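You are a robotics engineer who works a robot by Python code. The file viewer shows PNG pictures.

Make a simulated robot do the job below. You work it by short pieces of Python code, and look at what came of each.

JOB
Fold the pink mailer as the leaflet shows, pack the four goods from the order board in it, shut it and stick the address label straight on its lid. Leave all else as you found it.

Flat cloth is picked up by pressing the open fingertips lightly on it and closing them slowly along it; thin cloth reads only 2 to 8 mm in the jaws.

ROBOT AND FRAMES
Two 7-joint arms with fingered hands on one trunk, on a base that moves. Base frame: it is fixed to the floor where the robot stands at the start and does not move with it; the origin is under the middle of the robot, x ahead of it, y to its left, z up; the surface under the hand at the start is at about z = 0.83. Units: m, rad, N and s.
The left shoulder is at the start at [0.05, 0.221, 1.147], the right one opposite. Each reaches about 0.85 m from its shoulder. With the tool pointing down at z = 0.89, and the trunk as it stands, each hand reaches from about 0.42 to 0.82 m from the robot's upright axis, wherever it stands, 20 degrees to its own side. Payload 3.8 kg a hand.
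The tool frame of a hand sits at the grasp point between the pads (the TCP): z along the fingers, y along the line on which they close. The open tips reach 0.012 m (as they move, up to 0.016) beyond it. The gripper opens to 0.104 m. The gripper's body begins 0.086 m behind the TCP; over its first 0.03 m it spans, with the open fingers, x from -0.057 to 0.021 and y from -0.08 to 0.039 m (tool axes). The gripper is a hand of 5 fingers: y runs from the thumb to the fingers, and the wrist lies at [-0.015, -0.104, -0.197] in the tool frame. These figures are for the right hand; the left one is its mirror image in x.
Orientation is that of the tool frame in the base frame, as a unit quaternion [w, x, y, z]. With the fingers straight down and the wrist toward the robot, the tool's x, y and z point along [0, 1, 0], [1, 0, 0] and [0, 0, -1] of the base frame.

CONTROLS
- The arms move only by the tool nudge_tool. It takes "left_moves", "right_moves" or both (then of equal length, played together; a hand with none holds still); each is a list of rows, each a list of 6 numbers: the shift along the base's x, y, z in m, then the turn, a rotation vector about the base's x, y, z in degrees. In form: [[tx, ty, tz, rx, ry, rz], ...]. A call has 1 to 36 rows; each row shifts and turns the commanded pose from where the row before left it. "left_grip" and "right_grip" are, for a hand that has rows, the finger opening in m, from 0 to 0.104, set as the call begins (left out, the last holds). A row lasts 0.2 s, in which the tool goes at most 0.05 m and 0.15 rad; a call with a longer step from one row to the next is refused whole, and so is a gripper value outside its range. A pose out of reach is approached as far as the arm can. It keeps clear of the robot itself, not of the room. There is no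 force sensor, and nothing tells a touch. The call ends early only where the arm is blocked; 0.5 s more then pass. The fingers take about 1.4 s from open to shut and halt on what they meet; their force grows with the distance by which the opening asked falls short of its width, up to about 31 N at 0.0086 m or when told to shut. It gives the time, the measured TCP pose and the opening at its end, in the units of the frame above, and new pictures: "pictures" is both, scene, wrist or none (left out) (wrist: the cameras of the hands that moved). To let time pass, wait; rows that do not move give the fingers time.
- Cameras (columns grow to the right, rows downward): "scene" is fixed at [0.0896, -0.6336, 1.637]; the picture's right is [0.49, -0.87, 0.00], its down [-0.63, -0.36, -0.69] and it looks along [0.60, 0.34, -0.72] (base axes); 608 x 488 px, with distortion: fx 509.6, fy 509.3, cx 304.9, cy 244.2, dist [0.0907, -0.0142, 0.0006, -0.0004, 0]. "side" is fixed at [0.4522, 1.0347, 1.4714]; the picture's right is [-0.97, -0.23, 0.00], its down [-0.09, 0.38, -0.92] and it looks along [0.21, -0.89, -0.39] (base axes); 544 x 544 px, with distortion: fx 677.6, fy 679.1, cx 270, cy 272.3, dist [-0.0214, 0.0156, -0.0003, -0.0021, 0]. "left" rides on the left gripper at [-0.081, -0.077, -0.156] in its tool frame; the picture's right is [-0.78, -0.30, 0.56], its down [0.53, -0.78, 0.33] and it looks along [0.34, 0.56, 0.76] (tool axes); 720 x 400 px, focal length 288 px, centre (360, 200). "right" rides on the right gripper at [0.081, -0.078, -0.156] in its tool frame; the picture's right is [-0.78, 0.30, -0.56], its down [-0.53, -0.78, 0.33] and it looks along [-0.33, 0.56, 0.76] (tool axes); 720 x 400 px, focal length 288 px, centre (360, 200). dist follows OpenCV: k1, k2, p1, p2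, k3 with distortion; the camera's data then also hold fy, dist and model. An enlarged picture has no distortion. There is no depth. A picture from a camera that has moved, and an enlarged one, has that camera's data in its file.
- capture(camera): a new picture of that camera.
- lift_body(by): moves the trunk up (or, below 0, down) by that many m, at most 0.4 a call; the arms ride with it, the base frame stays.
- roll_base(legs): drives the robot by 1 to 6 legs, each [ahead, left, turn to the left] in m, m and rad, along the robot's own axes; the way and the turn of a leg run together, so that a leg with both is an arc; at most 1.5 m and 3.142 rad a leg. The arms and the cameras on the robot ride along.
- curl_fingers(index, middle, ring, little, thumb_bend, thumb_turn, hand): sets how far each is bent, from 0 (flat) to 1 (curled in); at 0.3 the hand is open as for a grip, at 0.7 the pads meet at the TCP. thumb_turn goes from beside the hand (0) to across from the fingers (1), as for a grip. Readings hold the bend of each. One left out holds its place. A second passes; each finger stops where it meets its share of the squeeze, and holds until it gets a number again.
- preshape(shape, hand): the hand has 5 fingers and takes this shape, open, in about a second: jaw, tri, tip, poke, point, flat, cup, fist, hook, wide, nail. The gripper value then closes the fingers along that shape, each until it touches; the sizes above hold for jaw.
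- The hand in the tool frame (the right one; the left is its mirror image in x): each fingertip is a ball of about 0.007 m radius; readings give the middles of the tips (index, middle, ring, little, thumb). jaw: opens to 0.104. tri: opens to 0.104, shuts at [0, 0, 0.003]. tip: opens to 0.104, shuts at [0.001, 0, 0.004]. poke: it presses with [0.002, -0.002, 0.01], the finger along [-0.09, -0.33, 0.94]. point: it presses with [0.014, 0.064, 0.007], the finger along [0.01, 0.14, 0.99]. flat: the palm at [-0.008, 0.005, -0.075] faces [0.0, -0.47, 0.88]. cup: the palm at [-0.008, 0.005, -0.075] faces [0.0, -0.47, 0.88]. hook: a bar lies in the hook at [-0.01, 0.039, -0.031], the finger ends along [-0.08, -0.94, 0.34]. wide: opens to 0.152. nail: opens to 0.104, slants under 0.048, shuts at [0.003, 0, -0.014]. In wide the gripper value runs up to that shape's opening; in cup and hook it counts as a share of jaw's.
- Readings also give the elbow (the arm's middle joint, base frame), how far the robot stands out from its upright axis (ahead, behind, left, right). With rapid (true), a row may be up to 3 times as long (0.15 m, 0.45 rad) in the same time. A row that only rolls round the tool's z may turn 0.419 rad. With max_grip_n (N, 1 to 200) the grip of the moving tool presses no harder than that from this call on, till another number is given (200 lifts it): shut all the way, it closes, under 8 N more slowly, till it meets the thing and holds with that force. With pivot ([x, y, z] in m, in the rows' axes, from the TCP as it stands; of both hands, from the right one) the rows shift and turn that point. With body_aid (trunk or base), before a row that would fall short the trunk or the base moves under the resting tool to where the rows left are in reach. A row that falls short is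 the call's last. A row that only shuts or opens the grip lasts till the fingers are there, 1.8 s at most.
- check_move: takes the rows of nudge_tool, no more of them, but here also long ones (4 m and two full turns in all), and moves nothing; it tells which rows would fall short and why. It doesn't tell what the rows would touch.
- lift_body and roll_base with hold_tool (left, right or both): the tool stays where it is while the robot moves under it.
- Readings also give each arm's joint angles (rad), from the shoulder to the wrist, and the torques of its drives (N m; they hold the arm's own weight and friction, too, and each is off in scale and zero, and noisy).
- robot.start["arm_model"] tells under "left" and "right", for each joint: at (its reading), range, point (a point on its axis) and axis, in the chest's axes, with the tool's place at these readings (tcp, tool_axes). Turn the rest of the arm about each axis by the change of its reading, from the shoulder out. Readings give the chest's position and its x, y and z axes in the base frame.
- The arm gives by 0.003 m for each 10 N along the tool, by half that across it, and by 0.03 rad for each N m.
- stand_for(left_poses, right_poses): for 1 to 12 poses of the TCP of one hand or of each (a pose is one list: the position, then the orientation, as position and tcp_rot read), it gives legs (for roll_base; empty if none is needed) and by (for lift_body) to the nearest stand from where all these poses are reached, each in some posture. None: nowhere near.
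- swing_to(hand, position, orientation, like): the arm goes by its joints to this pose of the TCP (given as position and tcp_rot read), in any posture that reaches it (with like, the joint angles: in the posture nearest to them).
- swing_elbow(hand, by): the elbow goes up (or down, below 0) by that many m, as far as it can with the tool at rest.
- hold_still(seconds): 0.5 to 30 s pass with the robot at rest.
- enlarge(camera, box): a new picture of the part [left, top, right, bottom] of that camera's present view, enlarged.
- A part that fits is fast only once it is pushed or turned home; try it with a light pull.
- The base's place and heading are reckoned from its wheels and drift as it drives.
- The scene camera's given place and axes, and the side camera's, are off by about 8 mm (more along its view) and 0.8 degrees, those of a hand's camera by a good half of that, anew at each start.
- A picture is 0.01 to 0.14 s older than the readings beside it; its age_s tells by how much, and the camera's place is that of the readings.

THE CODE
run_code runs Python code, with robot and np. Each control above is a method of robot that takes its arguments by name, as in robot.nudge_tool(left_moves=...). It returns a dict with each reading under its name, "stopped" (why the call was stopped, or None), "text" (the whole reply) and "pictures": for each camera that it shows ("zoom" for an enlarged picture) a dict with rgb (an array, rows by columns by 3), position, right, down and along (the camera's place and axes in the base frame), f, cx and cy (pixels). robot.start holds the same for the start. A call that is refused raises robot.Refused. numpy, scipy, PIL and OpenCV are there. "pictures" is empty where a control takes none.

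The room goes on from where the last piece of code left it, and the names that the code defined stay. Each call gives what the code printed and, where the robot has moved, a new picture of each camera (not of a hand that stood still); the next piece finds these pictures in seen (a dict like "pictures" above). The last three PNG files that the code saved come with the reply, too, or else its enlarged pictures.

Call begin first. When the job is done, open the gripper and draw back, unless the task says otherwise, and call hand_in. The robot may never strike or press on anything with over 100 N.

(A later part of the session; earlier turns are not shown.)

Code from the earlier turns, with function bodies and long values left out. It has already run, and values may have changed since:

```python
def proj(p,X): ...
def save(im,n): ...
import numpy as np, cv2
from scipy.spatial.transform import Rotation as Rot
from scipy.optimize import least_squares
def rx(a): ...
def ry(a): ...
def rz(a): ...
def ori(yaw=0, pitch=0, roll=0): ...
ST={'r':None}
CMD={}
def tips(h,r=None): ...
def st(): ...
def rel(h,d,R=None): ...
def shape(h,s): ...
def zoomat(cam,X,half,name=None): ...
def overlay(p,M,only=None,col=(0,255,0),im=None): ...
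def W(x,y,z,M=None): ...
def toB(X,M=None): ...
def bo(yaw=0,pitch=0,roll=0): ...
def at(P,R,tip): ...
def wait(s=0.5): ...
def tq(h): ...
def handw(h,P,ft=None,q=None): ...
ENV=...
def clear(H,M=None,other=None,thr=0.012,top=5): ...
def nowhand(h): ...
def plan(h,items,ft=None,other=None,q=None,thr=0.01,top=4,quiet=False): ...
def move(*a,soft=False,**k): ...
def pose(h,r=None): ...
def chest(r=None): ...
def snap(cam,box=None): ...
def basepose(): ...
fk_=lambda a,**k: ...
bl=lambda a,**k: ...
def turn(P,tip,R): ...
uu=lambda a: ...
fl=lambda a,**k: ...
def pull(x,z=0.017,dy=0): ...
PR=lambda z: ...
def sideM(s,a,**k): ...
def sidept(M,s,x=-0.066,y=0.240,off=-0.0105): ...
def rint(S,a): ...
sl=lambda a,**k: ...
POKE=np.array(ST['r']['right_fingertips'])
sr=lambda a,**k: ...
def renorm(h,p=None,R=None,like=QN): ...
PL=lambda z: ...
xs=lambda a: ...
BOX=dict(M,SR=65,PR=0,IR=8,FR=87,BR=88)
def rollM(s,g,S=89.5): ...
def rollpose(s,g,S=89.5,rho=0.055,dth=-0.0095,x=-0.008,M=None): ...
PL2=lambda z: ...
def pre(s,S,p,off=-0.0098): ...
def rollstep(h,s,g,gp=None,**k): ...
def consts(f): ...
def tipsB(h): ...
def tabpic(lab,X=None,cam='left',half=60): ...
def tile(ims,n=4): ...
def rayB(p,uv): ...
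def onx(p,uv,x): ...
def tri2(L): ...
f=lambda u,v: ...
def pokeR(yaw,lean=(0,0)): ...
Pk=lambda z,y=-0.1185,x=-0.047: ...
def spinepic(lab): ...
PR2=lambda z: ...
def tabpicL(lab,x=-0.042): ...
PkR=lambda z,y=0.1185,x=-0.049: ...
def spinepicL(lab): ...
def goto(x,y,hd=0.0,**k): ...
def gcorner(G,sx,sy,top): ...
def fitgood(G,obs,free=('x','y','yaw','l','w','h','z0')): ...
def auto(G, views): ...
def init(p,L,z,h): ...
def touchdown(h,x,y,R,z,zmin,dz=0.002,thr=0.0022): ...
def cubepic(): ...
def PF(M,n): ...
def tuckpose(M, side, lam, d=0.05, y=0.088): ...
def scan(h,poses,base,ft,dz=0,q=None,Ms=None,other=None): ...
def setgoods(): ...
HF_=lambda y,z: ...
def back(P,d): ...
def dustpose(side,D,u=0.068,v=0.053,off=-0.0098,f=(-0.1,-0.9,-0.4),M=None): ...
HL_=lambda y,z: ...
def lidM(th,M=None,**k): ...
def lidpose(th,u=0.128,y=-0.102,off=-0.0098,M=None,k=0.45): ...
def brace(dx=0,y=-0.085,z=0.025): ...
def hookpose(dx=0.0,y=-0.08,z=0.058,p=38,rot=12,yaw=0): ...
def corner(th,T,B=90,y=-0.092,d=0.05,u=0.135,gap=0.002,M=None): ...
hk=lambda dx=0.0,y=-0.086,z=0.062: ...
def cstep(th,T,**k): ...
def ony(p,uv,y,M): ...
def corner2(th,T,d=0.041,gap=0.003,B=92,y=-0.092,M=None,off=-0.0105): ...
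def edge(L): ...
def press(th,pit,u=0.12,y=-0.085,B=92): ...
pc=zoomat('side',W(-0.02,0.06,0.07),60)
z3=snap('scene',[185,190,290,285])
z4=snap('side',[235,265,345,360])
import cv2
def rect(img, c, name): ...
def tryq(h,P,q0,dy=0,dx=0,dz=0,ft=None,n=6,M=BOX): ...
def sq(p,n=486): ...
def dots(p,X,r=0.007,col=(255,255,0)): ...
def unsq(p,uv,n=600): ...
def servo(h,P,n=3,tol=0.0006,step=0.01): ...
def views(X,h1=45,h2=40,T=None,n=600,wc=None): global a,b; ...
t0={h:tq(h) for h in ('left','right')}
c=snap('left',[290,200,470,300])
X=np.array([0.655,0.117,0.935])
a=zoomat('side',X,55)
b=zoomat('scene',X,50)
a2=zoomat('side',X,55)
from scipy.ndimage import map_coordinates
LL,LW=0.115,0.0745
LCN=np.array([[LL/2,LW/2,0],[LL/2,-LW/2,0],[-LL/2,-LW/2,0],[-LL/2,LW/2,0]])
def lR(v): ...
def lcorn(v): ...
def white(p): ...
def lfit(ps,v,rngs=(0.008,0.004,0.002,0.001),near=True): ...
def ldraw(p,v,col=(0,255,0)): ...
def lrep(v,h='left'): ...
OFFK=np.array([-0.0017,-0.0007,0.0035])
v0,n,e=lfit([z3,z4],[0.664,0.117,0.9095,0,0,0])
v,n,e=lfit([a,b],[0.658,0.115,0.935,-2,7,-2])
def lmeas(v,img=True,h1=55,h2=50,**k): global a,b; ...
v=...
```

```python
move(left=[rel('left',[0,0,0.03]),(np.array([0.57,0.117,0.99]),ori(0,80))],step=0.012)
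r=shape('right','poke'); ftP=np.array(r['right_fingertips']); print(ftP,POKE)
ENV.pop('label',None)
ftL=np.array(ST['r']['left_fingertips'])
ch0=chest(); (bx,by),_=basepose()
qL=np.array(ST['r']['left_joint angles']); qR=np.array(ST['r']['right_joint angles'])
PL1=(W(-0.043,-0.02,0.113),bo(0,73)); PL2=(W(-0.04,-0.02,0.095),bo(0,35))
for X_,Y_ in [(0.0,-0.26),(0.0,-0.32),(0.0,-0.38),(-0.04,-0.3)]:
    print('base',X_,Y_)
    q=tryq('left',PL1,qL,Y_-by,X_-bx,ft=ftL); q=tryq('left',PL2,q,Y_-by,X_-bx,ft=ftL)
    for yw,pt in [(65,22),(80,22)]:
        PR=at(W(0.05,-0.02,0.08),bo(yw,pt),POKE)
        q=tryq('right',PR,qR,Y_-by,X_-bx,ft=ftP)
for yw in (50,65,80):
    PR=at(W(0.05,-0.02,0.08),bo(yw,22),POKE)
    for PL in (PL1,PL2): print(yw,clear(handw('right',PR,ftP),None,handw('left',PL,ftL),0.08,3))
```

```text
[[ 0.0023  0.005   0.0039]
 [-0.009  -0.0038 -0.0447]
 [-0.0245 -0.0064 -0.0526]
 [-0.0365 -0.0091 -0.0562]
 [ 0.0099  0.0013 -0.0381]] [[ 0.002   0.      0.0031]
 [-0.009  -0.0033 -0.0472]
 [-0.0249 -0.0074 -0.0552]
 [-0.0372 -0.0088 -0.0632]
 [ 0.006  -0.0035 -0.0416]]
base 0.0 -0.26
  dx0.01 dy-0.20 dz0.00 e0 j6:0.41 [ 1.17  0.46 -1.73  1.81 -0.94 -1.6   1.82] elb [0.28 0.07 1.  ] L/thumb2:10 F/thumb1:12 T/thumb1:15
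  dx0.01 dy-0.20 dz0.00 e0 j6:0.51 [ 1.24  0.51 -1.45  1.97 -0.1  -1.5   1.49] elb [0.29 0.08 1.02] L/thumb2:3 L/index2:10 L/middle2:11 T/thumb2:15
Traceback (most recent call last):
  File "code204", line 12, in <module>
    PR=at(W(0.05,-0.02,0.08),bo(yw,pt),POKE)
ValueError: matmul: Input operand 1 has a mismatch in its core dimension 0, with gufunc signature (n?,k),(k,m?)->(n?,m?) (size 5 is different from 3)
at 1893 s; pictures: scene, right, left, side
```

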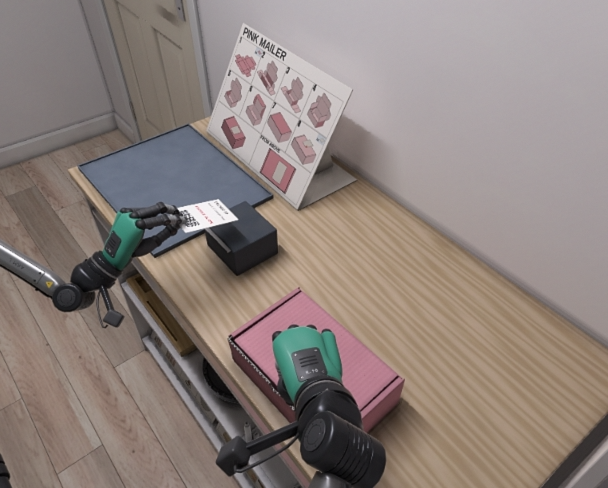

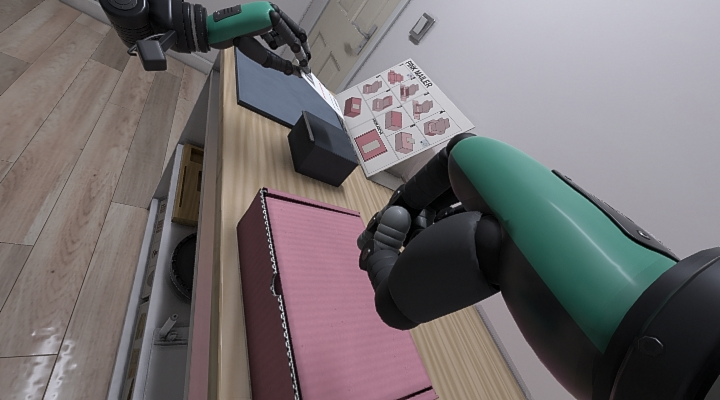

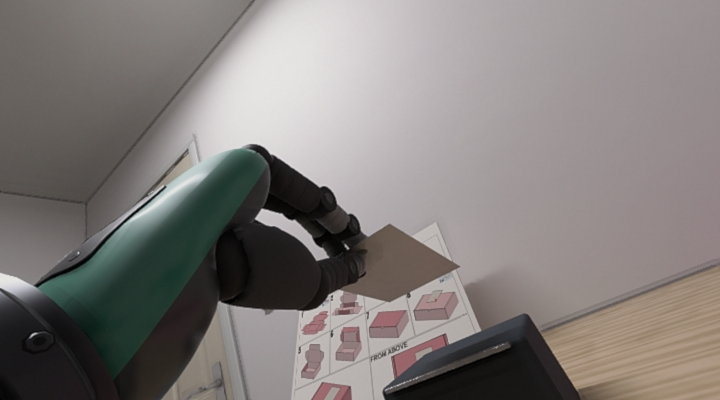

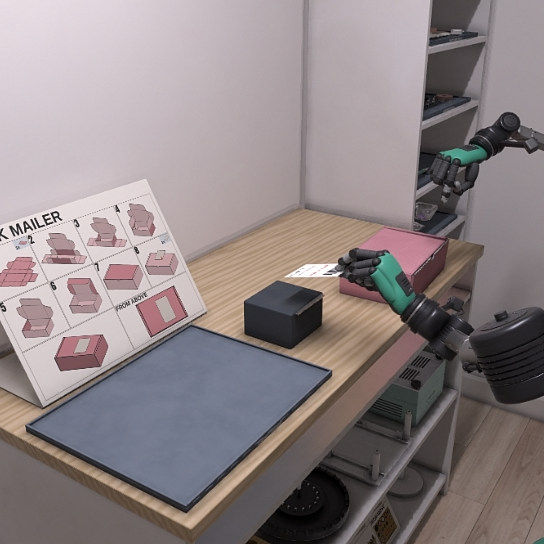

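```python
for X_,Y_ in [(0.0,-0.26),(0.0,-0.32),(0.0,-0.38)]:
    print('base',X_,Y_)
    q=tryq('left',PL1,qL,Y_-by,X_-bx,ft=ftL); q=tryq('left',PL2,q,Y_-by,X_-bx,ft=ftL)
    for yw,pt in [(65,22),(80,22)]:
        PR=at(W(0.05,-0.02,0.08),bo(yw,pt),ftP[0])
        q=tryq('right',PR,qR,Y_-by,X_-bx,ft=ftP)
for yw in (50,65,80):
    PR=at(W(0.05,-0.02,0.087),bo(yw,22),ftP[0])
    for PL in (PL1,PL2): print(yw,clear(handw('right',PR,ftP),None,handw('left',PL,ftL),0.08,3))
```

```text
base 0.0 -0.26
  dx0.01 dy-0.20 dz0.00 e0 j6:0.41 [ 1.17  0.46 -1.73  1.81 -0.94 -1.6   1.82] elb [0.28 0.07 1.  ] L/thumb2:10 F/thumb1:12 T/thumb1:15
  dx0.01 dy-0.20 dz0.00 e0 j6:0.51 [ 1.24  0.51 -1.45  1.97 -0.1  -1.5   1.49] elb [0.29 0.08 1.02] L/thumb2:3 L/index2:10 L/middle2:11 T/thumb2:15
  dx0.01 dy-0.20 dz0.00 e0 j2:0.75 [ 1.24  0.34 -0.95  1.05  1.68 -0.92 -0.86] elb [ 0.31 -0.56  1.03] L/index2:-7 L/thumb2:11
  dx0.01 dy-0.20 dz0.00 e0 j2:0.55 [ 1.37  0.15 -0.88  0.6   1.83 -1.22 -1.3 ] elb [ 0.34 -0.5   1.06] L/index2:-7 L/thumb2:10
base 0.0 -0.32
  dx0.01 dy-0.26 dz0.00 e0 j6:0.45 [ 1.19  0.65 -1.75  1.92 -0.95 -1.56  1.89] elb [0.27 0.06 1.02] L/thumb2:10 F/thumb1:12 T/thumb1:15
  dx0.01 dy-0.26 dz0.00 e0 j4:0.43 [ 1.32  0.72 -1.52  2.08 -0.05 -1.41  1.56] elb [0.27 0.07 1.05] L/thumb2:3 L/index2:10 L/middle2:11 T/thumb2:15
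  dx0.01 dy-0.26 dz0.00 e0 j2:0.61 [ 1.28  0.21 -1.    0.97  1.63 -0.87 -0.81] elb [ 0.33 -0.58  1.04] L/index2:-7 L/thumb2:11
  dx0.01 dy-0.26 dz0.00 e0 j2:0.38 [ 1.43 -0.03 -0.89  0.42  1.81 -1.17 -1.32] elb [ 0.34 -0.51  1.08] L/index2:-7 L/thumb2:10
base 0.0 -0.38
  dx0.01 dy-0.32 dz0.00 e0 j6:0.51 [ 1.21  0.84 -1.78  1.99 -0.98 -1.5   1.99] elb [0.24 0.04 1.03] L/thumb2:10 F/thumb1:12 T/thumb1:15
  dx0.01 dy-0.32 dz0.00 e0 j4:0.36 [ 1.41  0.92 -1.62  2.15 -0.03 -1.28  1.62] elb [0.24 0.06 1.08] L/thumb2:3 L/index2:10 L/middle2:11 T/thumb2:15
  dx0.01 dy-0.32 dz0.00 e0 j2:0.45 [ 1.33  0.05 -1.03  0.82  1.6  -0.81 -0.8 ] elb [ 0.33 -0.59  1.05] L/index2:-7 L/thumb2:11
  dx0.01 dy-0.32 dz0.00 e8 j4:0.17 [ 1.5  -0.21 -0.91  0.2   1.85 -1.09 -1.38] elb [ 0.33 -0.52  1.1 ] L/index2:-7 L/thumb2:10
50 other/thumb1:29 other/camera:34 other/bracket:59
50 other/camera:29 other/thumb0:31 other/bracket:55
65 other/thumb1:45 other/index1:70 other/camera:71
65 other/thumb1:44 other/camera:62 other/index1:63
80 other/thumb1:56 other/index1:70
80 other/thumb2:53 other/index1:64 other/palm:71
at 1893 s; pictures: none, as the robot has not moved
```

```python
goto(0.01,-0.27)
st()
BOX['L']=91
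pS=zoomat('side',W(0,0,0.06),62); pC=zoomat('scene',W(0,0,0.06),95)
save(pS['rgb'],'a.png'); save(pC['rgb'],'b.png')
save(np.hstack([sq({'rgb':overlay(pS,BOX,['L','F','SL','SR','PL','PR'])},600),sq({'rgb':overlay(pC,BOX,['L','F','SL','SR','PL','PR'])},600)]),'c.png')
```

```text
(array([ 0.0087, -0.2763]), np.float64(-0.3498916828564665))
left p [ 0.5937 -0.0985  0.9905] err [0. 0. 0.] [0. 0. 0.] gap 0.0 q [1.286, 0.986, -1.78, 1.984, -1.098, -1.389, 2.143] elb [0.23 0.17 1.06]
right p [ 0.537  -0.4863  1.0276] err [0. 0. 0.] [0. 0. 0.] gap 0.0001 q [0.941, 1.148, -0.571, 1.759, 2.042, -1.047, -0.794] elb [ 0.17 -0.76  1.07]
t 1896.1 chest [ 0.024 -0.273  1.15 ] base [-0.0863, -0.2646, -0.353]
at 1896 s; pictures: scene, right, left, side, a.png, b.png, c.png
```

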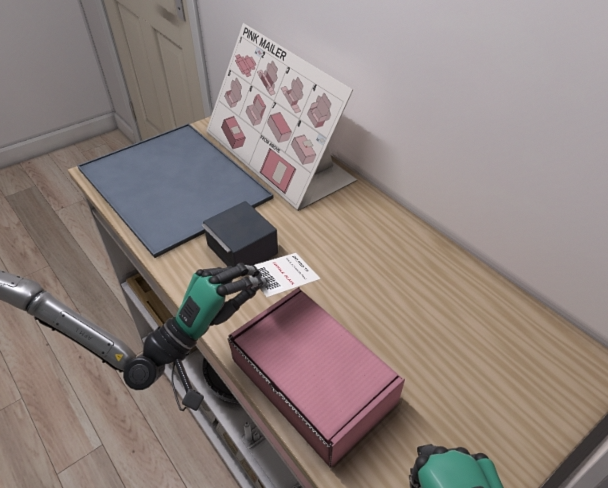

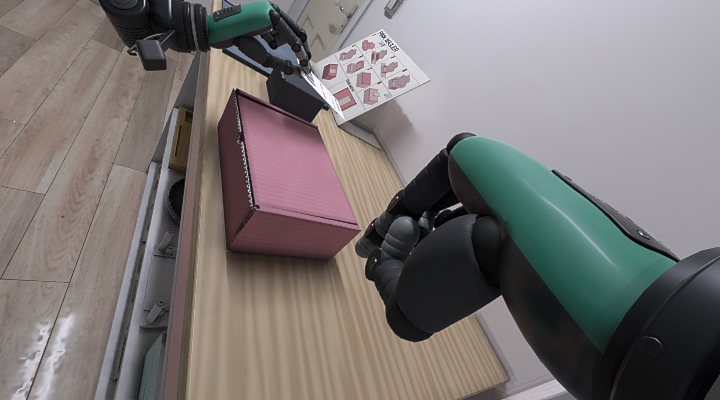

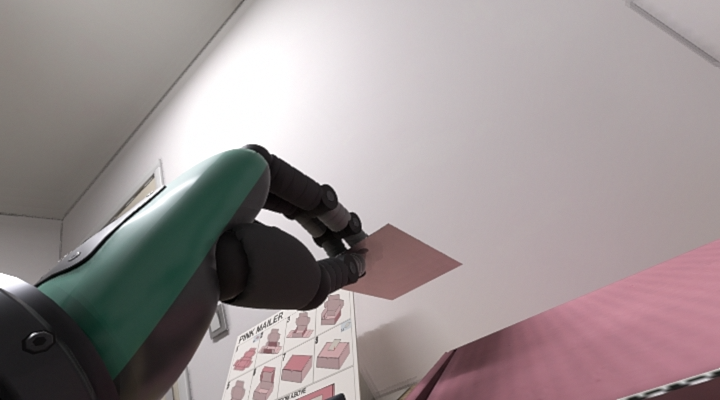

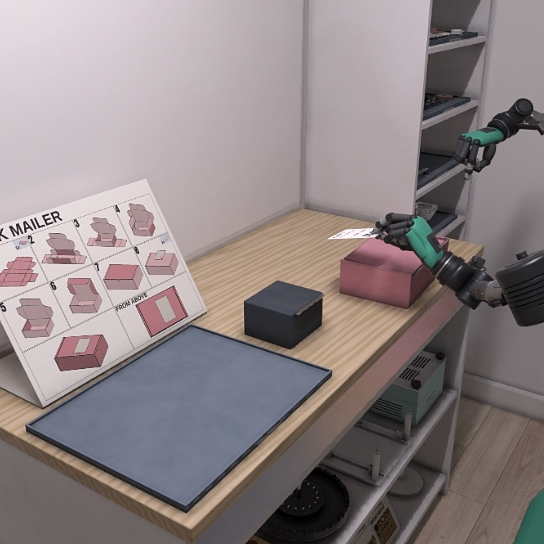

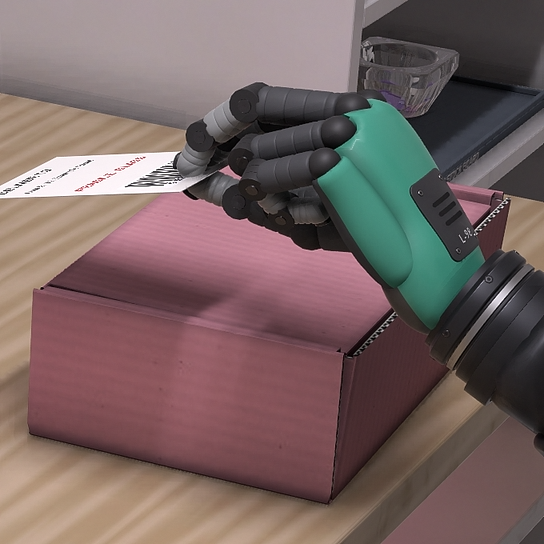

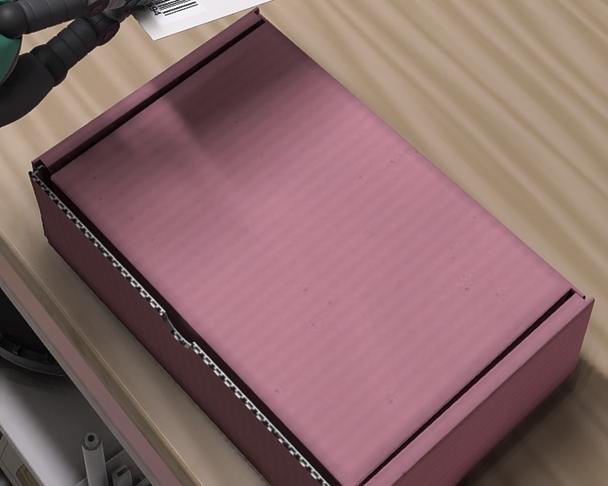

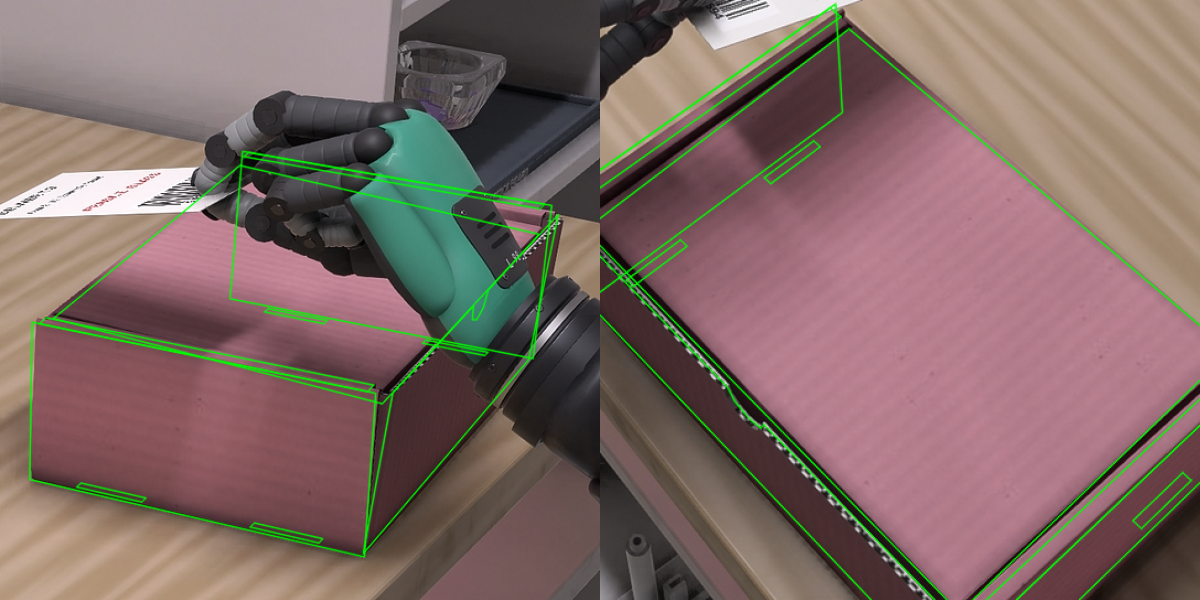

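```python
def lidz(x): return 0.0780+0.017*x
def lidview(p,M=None,s=2800,X0=0.10,Y0=0.145,zf=lidz,grid=True):
    xs=np.arange(X0,-X0,-1/s); ys=np.arange(Y0,-Y0,-1/s); YY,XX=np.meshgrid(ys,xs)
    M=M or BOX; P=np.stack([XX,YY,zf(XX)],-1).reshape(-1,3)@rz(M['yaw']).T+np.array([M['x'],M['y'],M['z']])
    uv=proj(p,P).reshape(XX.shape+(2,)).astype(np.float32); im=cv2.remap(p['rgb'],uv[...,0],uv[...,1],cv2.INTER_CUBIC)
    if grid:
        for x in (-0.08,0,0.08): cv2.line(im,(0,int((X0-x)*s)),(im.shape[1],int((X0-x)*s)),(0,255,255),1)
        for y in (-0.115,0,0.115): cv2.line(im,(int((Y0-y)*s),0),(int((Y0-y)*s),im.shape[0]),(0,255,255),1)
    return im
pC=snap('scene',[210,280,430,470]); pCref=pC
pR=snap('right',[200,70,400,280])
save(lidview(pC),'a.png'); save(lidview(pc),'b.png'); save(lidview(pR),'c.png')
```

```text
at 1896 s; pictures: a.png, b.png, c.png
```

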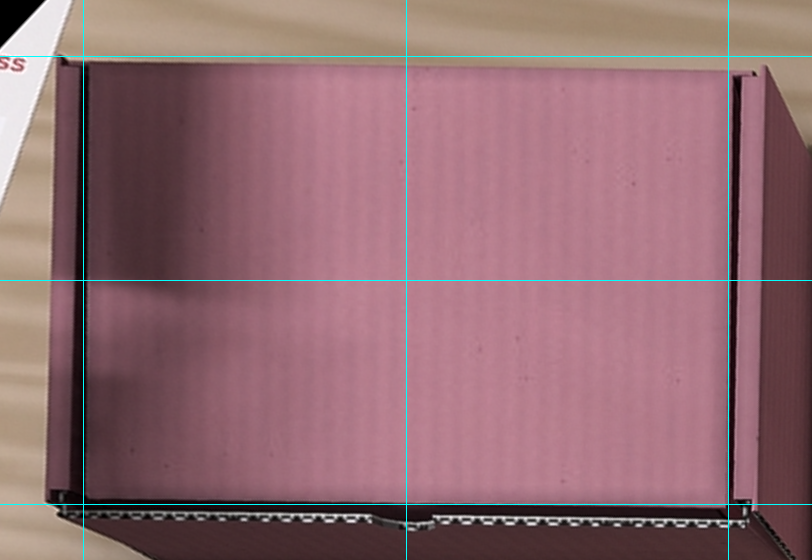

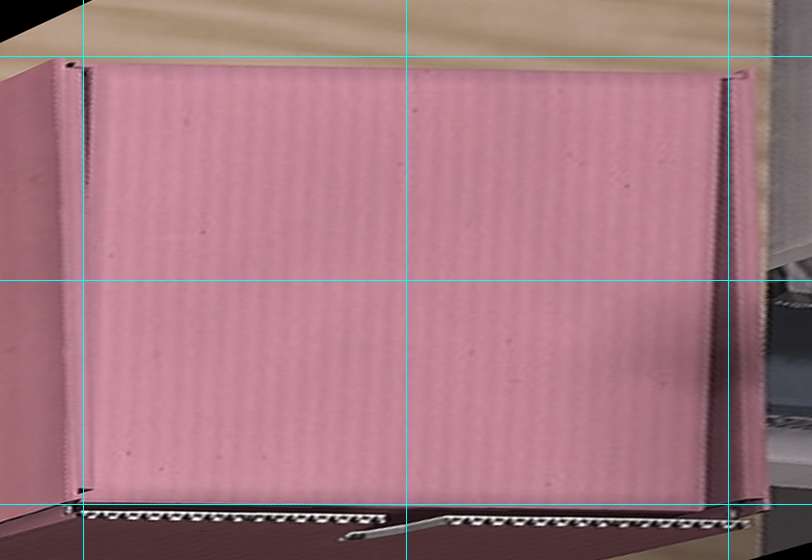

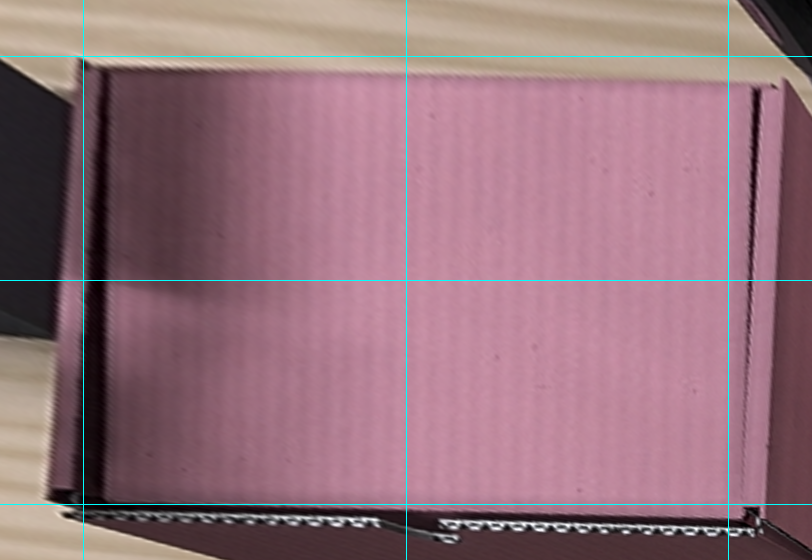

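```python
c_=W(-0.0016,-0.0012,0.0775); LID={'x':c_[0],'y':c_[1],'z':c_[2],'yaw':2.4}; BOX['yaw']=2.4; BOX['y']-=0.0012; BOX['L']=91.4
def lz(x): return 0.024*x
def ltarget(th,dz=0,dx=0):
    far=W(LL/2+dx,-0.0195,lz(LL/2)+dz,LID); v=np.r_[0,0,0,LID['yaw'],th,0]; v[:3]=far-lR(v)@np.array([LL/2,0,0]); return v
# label in the tool (camera frame offset included), from the last measurement at the dispenser
Ph=(np.array([0.6098,0.1173,0.9386]),ori(-0.36,85.07)); vh=np.array([0.656,0.116,0.9345,-1.3,8.2,0.5])
def inhand(v,P): return P[1].T@(v[:3]-P[0]),P[1].T@lR(v)
def handfor(v,IH): R=lR(v)@IH[1].T; return (v[:3]-R@IH[0],R)
def labelat(P,IH):
    R=P[1]@IH[1]; return np.r_[P[0]+P[1]@IH[0],Rot.from_matrix(R).as_euler('ZYX',degrees=True)]
IH=inhand(vh,Ph)
P1=handfor(ltarget(20,0.03),IH); P0=handfor(ltarget(20,0.0),IH)
_=plan('left',[('hover',P1,BOX),('down',P0,BOX)],None,nowhand('right'),thr=0.03)
move(left=[(P1[0]+np.array([0,0,0.02]),P1[1]),P1],step=0.012,ang=0.05)
st()
def lidrep(v):
    C=np.array([toB(c,LID) for c in lcorn(v)]); C[:,2]-=lz(C[:,0]); print('corners in lid mm (far L, far R, near R, near L)',(C*1000).round(1).tolist(),'far mid',(C[:2].mean(0)*1000).round(1),'yaw rel %.1f'%(v[3]-LID['yaw']))
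v=lmeas(labelat(pose('left'),IH),h1=50,h2=60); lidrep(v)
```

```text
hover e0 j6:0.38 elb [0.3  0.07 1.01] 
down e0 j6:0.38 elb [0.29 0.06 1.  ] F/thumb1:11 L/thumb2:15 T/thumb1:20
left p [ 0.5664 -0.2496  0.9731] err [ 0.2 -3.3 -1.9] [-0.  -0.5 -0.1] gap 0.0 q [1.206, 0.518, -1.717, 1.911, -0.916, -1.627, 1.775] elb [0.3  0.07 1.01]
right p [ 0.5371 -0.4863  1.0276] err [0.1 0.  0. ] [0. 0. 0.] gap 0.0001 q [0.939, 1.148, -0.571, 1.759, 2.042, -1.045, -0.796] elb [ 0.17 -0.76  1.07]
t 1900.2 chest [ 0.023 -0.273  1.151] base [-0.0863, -0.2646, -0.353]
t 1900.2 95 0.2 label c [ 0.6136 -0.2441  0.9572] ypr [ 1.2 20.7 -2.8] pinch in label mm [-48.8  -5.1   0.9] depth 8.7
corners in lid mm (far L, far R, near R, near L) [[60.5, 17.0, 23.2], [60.2, -57.4, 26.6], [-47.4, -55.1, 69.8], [-47.1, 19.3, 66.4]] far mid [ 60.4 -20.2  24.9] yaw rel -1.2
at 1900 s; pictures: scene, left, side, a.png
```

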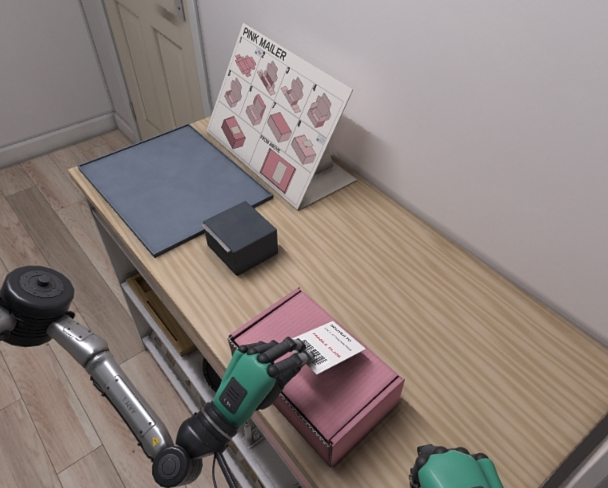

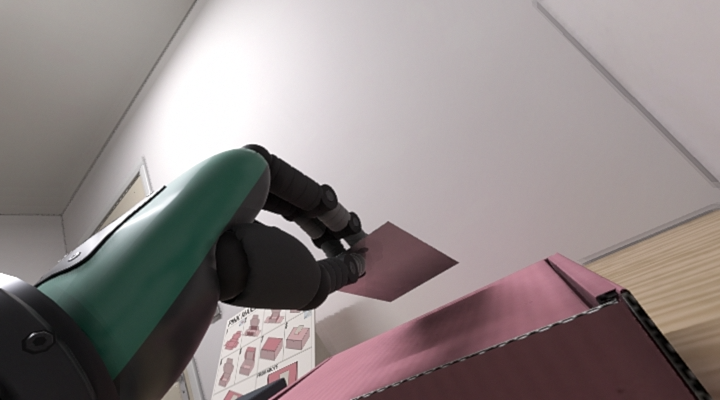

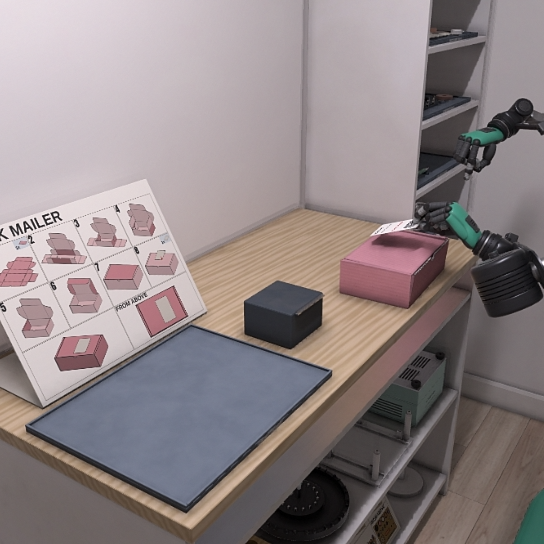

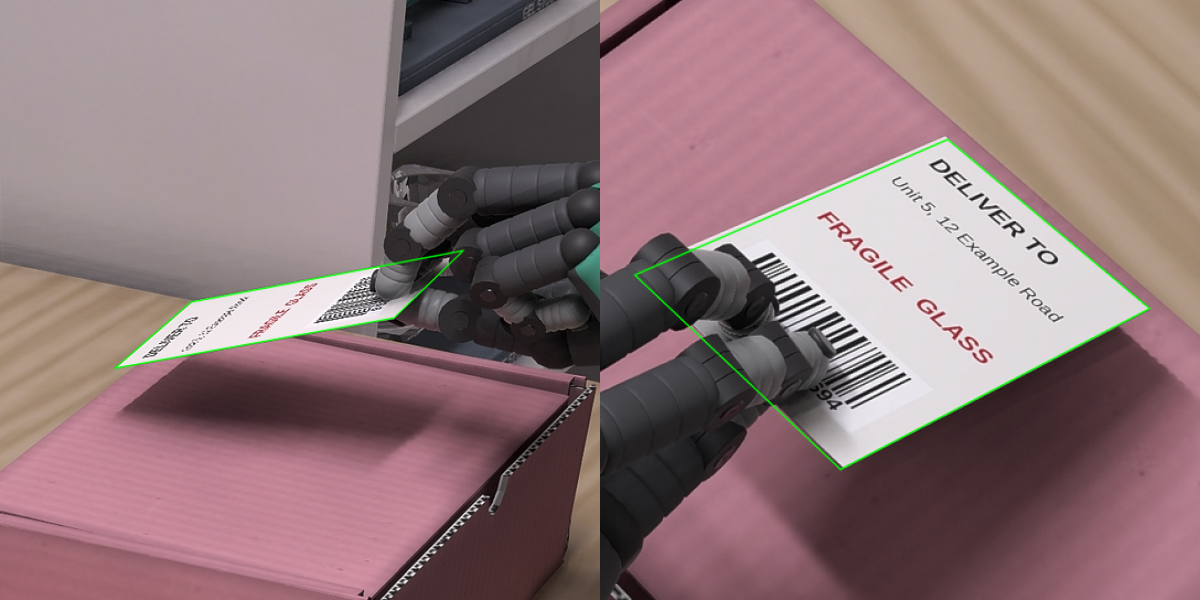

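```python
LW=0.0755; LCN=np.array([[LL/2,LW/2,0],[LL/2,-LW/2,0],[-LL/2,-LW/2,0],[-LL/2,LW/2,0]])
v=lmeas(v,img=False,h1=50,h2=60); lidrep(v)
OFFK=OFFK+np.array([0.004,0.0048,-0.002])
def lgo(v,th,dz,roll=0.5,step=0.003):
    v=v.copy(); v[5]*=roll
    IH=inhand(v,pose('left')); P=handfor(ltarget(th,dz),IH); servo('left',P,n=1,tol=0.0012,step=step); return labelat(pose('left'),IH)
vp=lgo(v,19,0.007)
v=lmeas(vp,h1=50,h2=60); lidrep(v); st()
```

```text
t 1900.2 95 0.16 label c [ 0.6134 -0.2437  0.9573] ypr [ 1.2 20.7 -2.6] pinch in label mm [-48.6  -5.6   0.8] depth 8.9
corners in lid mm (far L, far R, near R, near L) [[60.4, 18.0, 23.5], [60.0, -57.4, 26.7], [-47.6, -55.1, 69.8], [-47.2, 20.3, 66.6]] far mid [ 60.2 -19.7  25.1] yaw rel -1.2
t 1902.8 98 0.16 label c [ 0.6098 -0.2457  0.9373] ypr [ 2.1 18.9 -1.3] pinch in label mm [-44.5   0.3   0.9] depth 13.0
corners in lid mm (far L, far R, near R, near L) [[57.0, 17.0, 6.0], [57.1, -58.5, 7.6], [-51.7, -57.8, 47.4], [-51.8, 17.6, 45.8]] far mid [ 57.1 -20.7   6.8] yaw rel -0.3
left p [ 0.5619 -0.2513  0.952 ] err [-0.  -0.4 -0.7] [ 0.1 -0.  -0.3] gap 0.0 q [1.166, 0.489, -1.749, 1.845, -0.988, -1.646, 1.798] elb [0.3  0.06 1.  ]
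right p [ 0.537  -0.4862  1.0277] err [-0.   0.1  0.1] [0. 0. 0.] gap 0.0001 q [0.939, 1.148, -0.571, 1.759, 2.042, -1.045, -0.796] elb [ 0.17 -0.76  1.07]
t 1902.8 chest [ 0.023 -0.273  1.151] base [-0.0863, -0.2646, -0.353]
at 1903 s; pictures: scene, left, side, a.png
```

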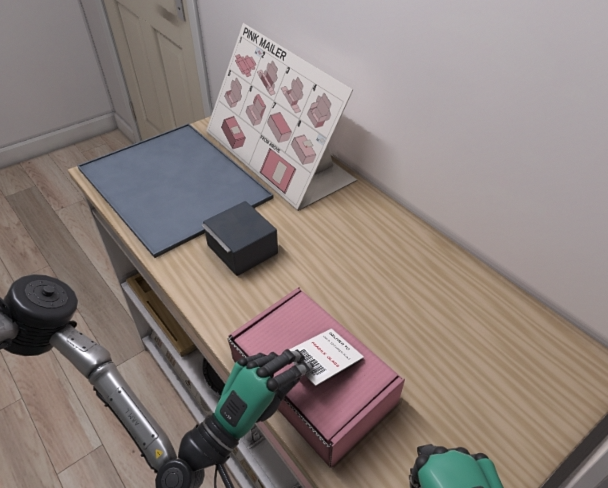

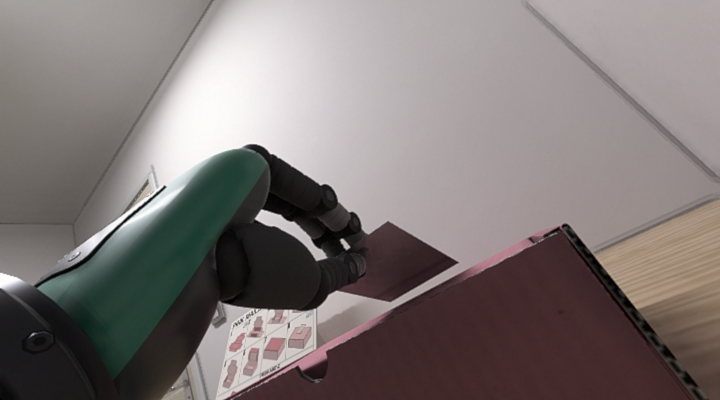

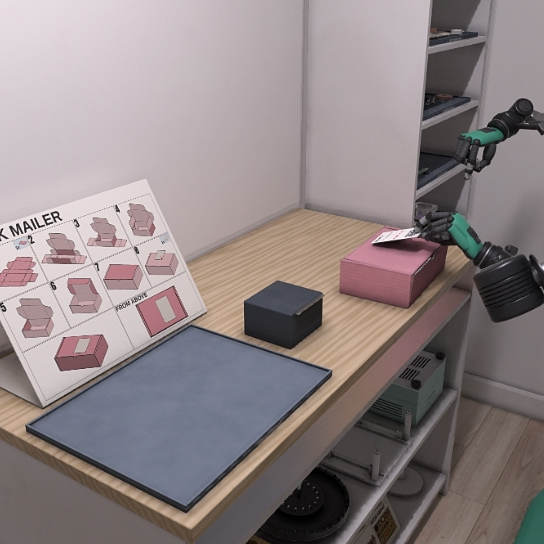

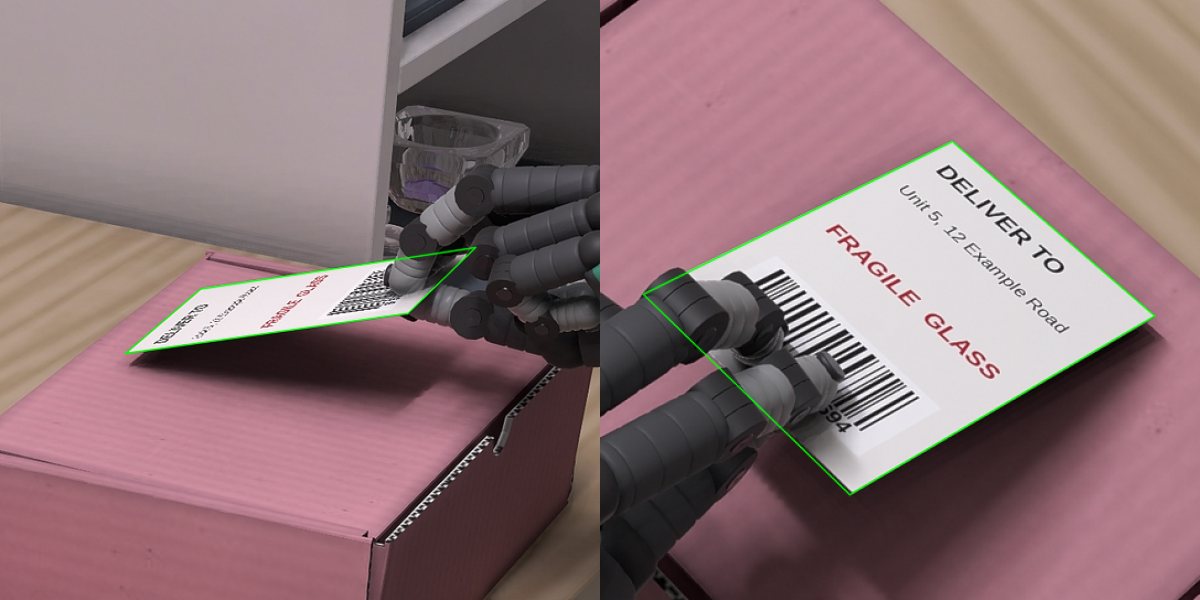

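```python
t0={h:tq(h) for h in ('left','right')}
p,R=CMD['left']
move(left=(p+np.array([0.0002,0.001,-0.0045]),rz(0.2)@R),step=0.002)
v=lmeas(v+np.array([0,0.001,-0.0045,0,0,0]),img=False,h1=50,h2=60); lidrep(v)
move(left=rel('left',[0,0,-0.0035]),step=0.0012)
v=lmeas(v+np.array([0,0,-0.003,0,-0.5,0]),h1=50,h2=60); lidrep(v); st(); print((tq('left')-t0['left']).round(2))
c=snap('left',[230,180,480,400]); save(c['rgb'],'b.png')
```

```text
t 1904.0 98 0.16 label c [ 0.6111 -0.244   0.9329] ypr [ 2.6 18.9 -1.3] pinch in label mm [-44.1  -0.2   0.4] depth 13.4
corners in lid mm (far L, far R, near R, near L) [[58.1, 19.1, 1.6], [58.8, -56.4, 3.1], [-50.0, -56.7, 43.0], [-50.7, 18.7, 41.4]] far mid [ 58.4 -18.7   2.4] yaw rel 0.2
t 1904.9 98 0.15 label c [ 0.6108 -0.2435  0.9298] ypr [ 5.  18.1  0.8] pinch in label mm [-44.8  -0.9   0.4] depth 12.7
corners in lid mm (far L, far R, near R, near L) [[56.9, 21.9, 0.6], [59.9, -53.5, -0.5], [-49.3, -58.4, 37.8], [-52.3, 17.0, 38.9]] far mid [ 58.4 -15.8   0. ] yaw rel 2.6
left p [ 0.5625 -0.2524  0.9435] err [ 0.4 -2.6 -1.2] [0.1 0.1 0. ] gap 0.0 q [1.169, 0.473, -1.766, 1.82, -0.984, -1.665, 1.812] elb [0.29 0.05 1.  ]
right p [ 0.5371 -0.4863  1.0277] err [0.1 0.  0.1] [0. 0. 0.] gap 0.0001 q [0.941, 1.148, -0.571, 1.759, 2.042, -1.047, -0.794] elb [ 0.17 -0.76  1.07]
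t 1904.9 chest [ 0.023 -0.273  1.151] base [-0.0862, -0.2646, -0.353]
[-0.65 -0.89  0.13  0.11  0.01 -0.02 -0.02]
at 1905 s; pictures: scene, left, side, a.png, b.png
```

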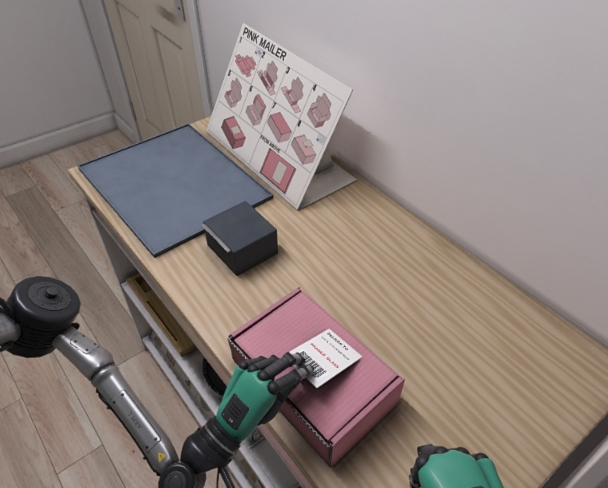

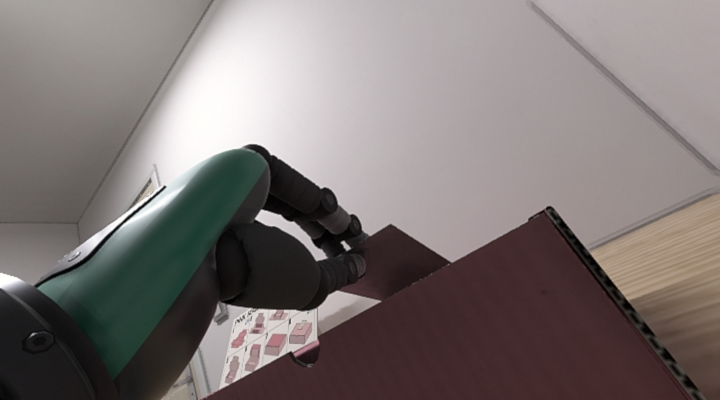

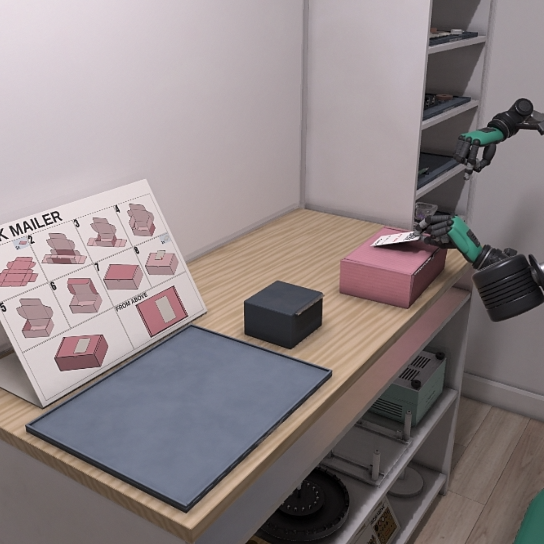

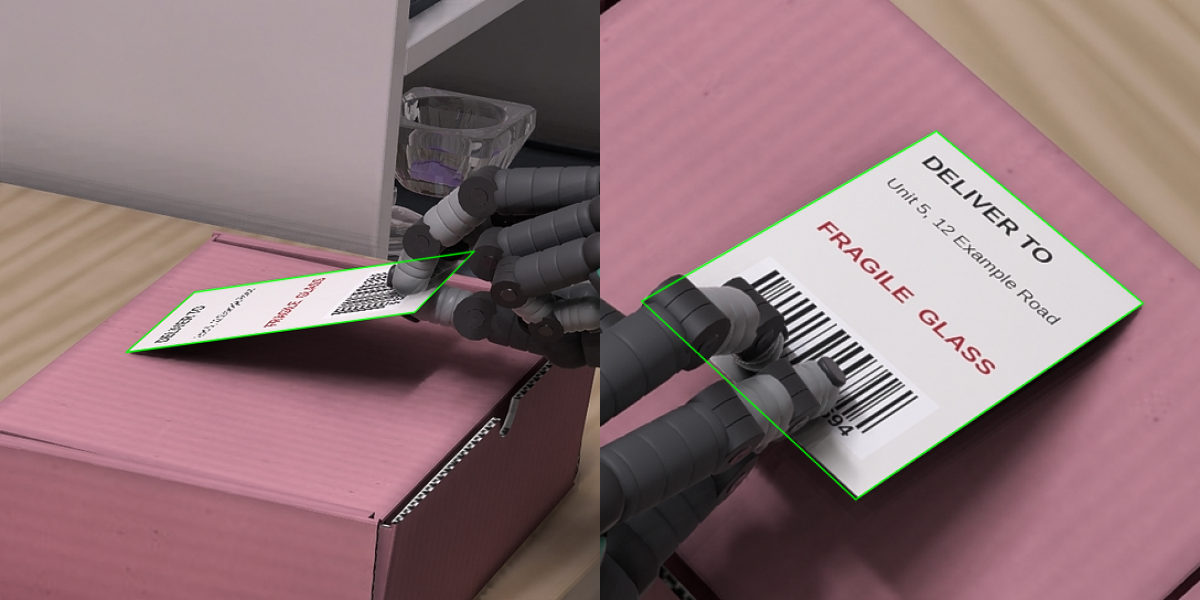

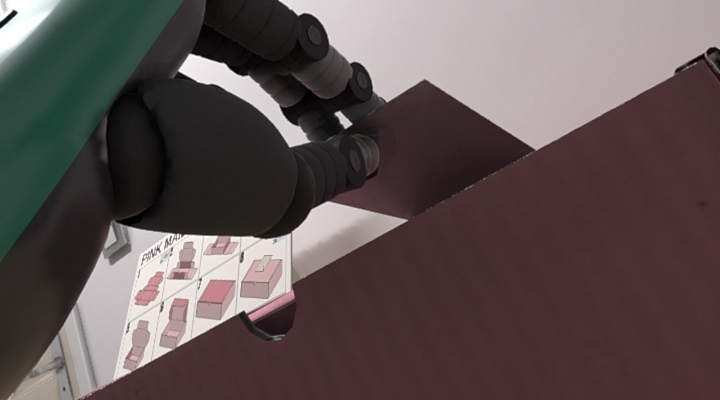

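```python
p,R=CMD['left']
move(left=(p+np.array([-0.0005,0.0,0.002]),rz(-2.3)@R),step=0.002,ang=0.02)
v=lmeas(v+np.array([0,0,0.002,-2,0,0]),img=False,h1=50,h2=60); lidrep(v); print((pose('left')[0]-CMD['left'][0])*1000)
RR=bo(68,20)
def rp(x,y,z,R=None): return at(W(x,y,z+lz(x),LID)-OFFK,RR if R is None else R,ftP[0])
_=plan('right',[('a',rp(0.05,-0.1,0.09),BOX),('b',rp(0.05,-0.02,0.04),BOX),('c',rp(0.05,-0.02,0.008),BOX)],ftP,nowhand('left'),thr=0.05)
move(right=[rp(0.05,-0.12,0.09),rp(0.05,-0.0195,0.04)],step=0.02)
st()
v=lmeas(v,h1=50,h2=60); lidrep(v)
```

```text
t 1905.8 97 0.16 label c [ 0.6102 -0.2464  0.9311] ypr [ 2.3 19.3  0.9] pinch in label mm [-44.9  -0.3  -0.7] depth 12.6
corners in lid mm (far L, far R, near R, near L) [[57.6, 16.5, 0.8], [57.1, -59.0, -0.3], [-51.5, -58.8, 40.2], [-51.0, 16.7, 41.3]] far mid [ 57.3 -21.3   0.3] yaw rel -0.1
[-0.0789 -2.7063 -2.0043]
a e0 j6:0.86 elb [ 0.32 -0.61  1.07] 
b e0 j2:0.74 elb [ 0.33 -0.57  1.05] L/index2:32 B/index2:42
c e0 j2:0.73 elb [ 0.32 -0.57  1.04] L/index2:-0 L/thumb2:19 B/index2:24 L/middle2:33
left p [ 0.5615 -0.2528  0.9449] err [-0.1 -2.9 -1.8] [ 0.2  0.1 -0.1] gap 0.0 q [1.182, 0.504, -1.773, 1.85, -0.99, -1.623, 1.833] elb [0.29 0.06 1.  ]
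right p [ 0.6551 -0.2527  0.9539] err [0.2 0.7 1.7] [-0.1  0.2  0.1] gap 0.0001 q [1.3, 0.333, -0.93, 1.11, 1.63, -1.021, -0.773] elb [ 0.33 -0.57  1.05]
t 1909.5 chest [ 0.024 -0.273  1.15 ] base [-0.0863, -0.2646, -0.353]
t 1909.5 79 0.16 label c [ 0.61   -0.2485  0.9323] ypr [-0.5 19.  -0.3] pinch in label mm [-44.3  -0.4  -1.3] depth 13.2
corners in lid mm (far L, far R, near R, near L) [[58.9, 11.7, 1.5], [55.2, -63.7, 1.9], [-53.5, -58.2, 41.9], [-49.7, 17.2, 41.5]] far mid [ 57.  -26.    1.7] yaw rel -2.9
at 1910 s; pictures: scene, right, side, a.png
```

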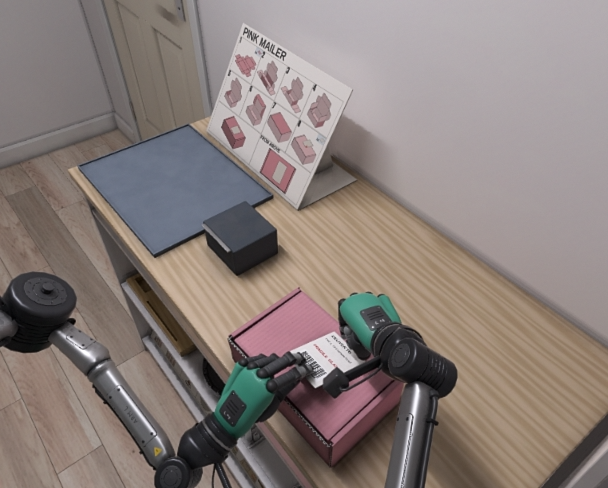

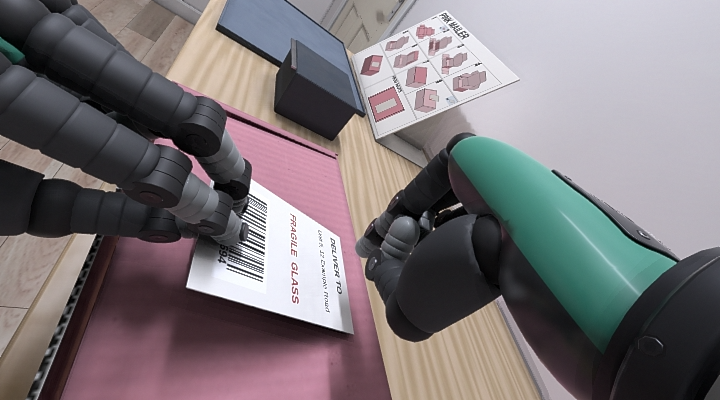

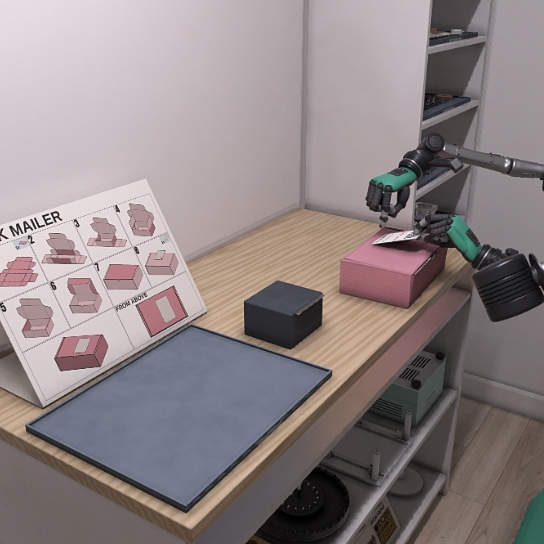

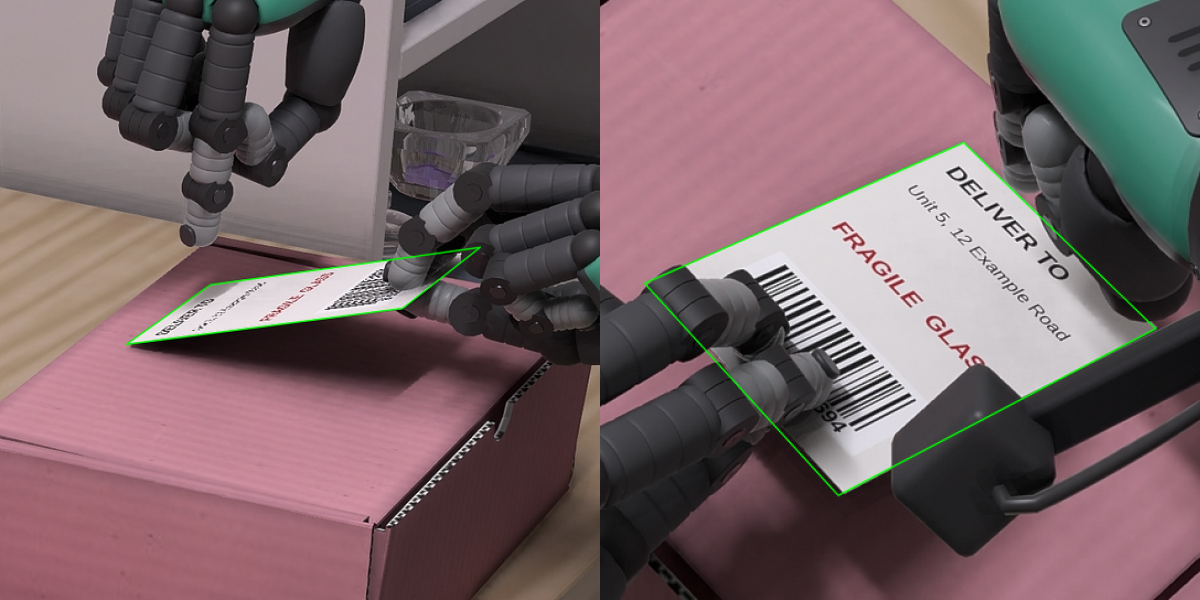

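```python
p,R=CMD['left']
move(left=(p+np.array([0.0,0.001,-0.001]),rz(1.5)@rz(2.4)@ry(2.5)@rz(-2.4)@R),right=rp(0.049,-0.0195,0.02),step=0.003,ang=0.02)
v=lmeas(v+np.array([0,0.002,-0.002,1.5,0,0]),img=False,h1=50,h2=60); lidrep(v)
def rtip(): return toB(tips('right')[0]+OFFK,LID)
print('right tip',rtip()*1000)
a3=zoomat('side',W(0.03,-0.02,0.015,LID),32)
c=snap('right',[170,150,430,360])
save(np.hstack([sq(dots(ldraw(a3,v),[tips('right')[0]+OFFK]),600),sq(ldraw(b,v),600)]),'a.png'); save(c['rgb'],'b.png')
```

```text
t 1911.3 83 0.19 label c [ 0.6092 -0.2438  0.9304] ypr [ 3.5 19.1  0.3] pinch in label mm [-44.2  -0.3  -0.5] depth 13.3
corners in lid mm (far L, far R, near R, near L) [[55.8, 20.2, -0.1], [57.1, -55.3, -0.5], [-51.5, -57.3, 39.8], [-52.8, 18.2, 40.2]] far mid [ 56.5 -17.5  -0.3] yaw rel 1.1
right tip [ 49.0948 -23.1442  21.6255]
at 1911 s; pictures: scene, right, side, a.png, b.png
```

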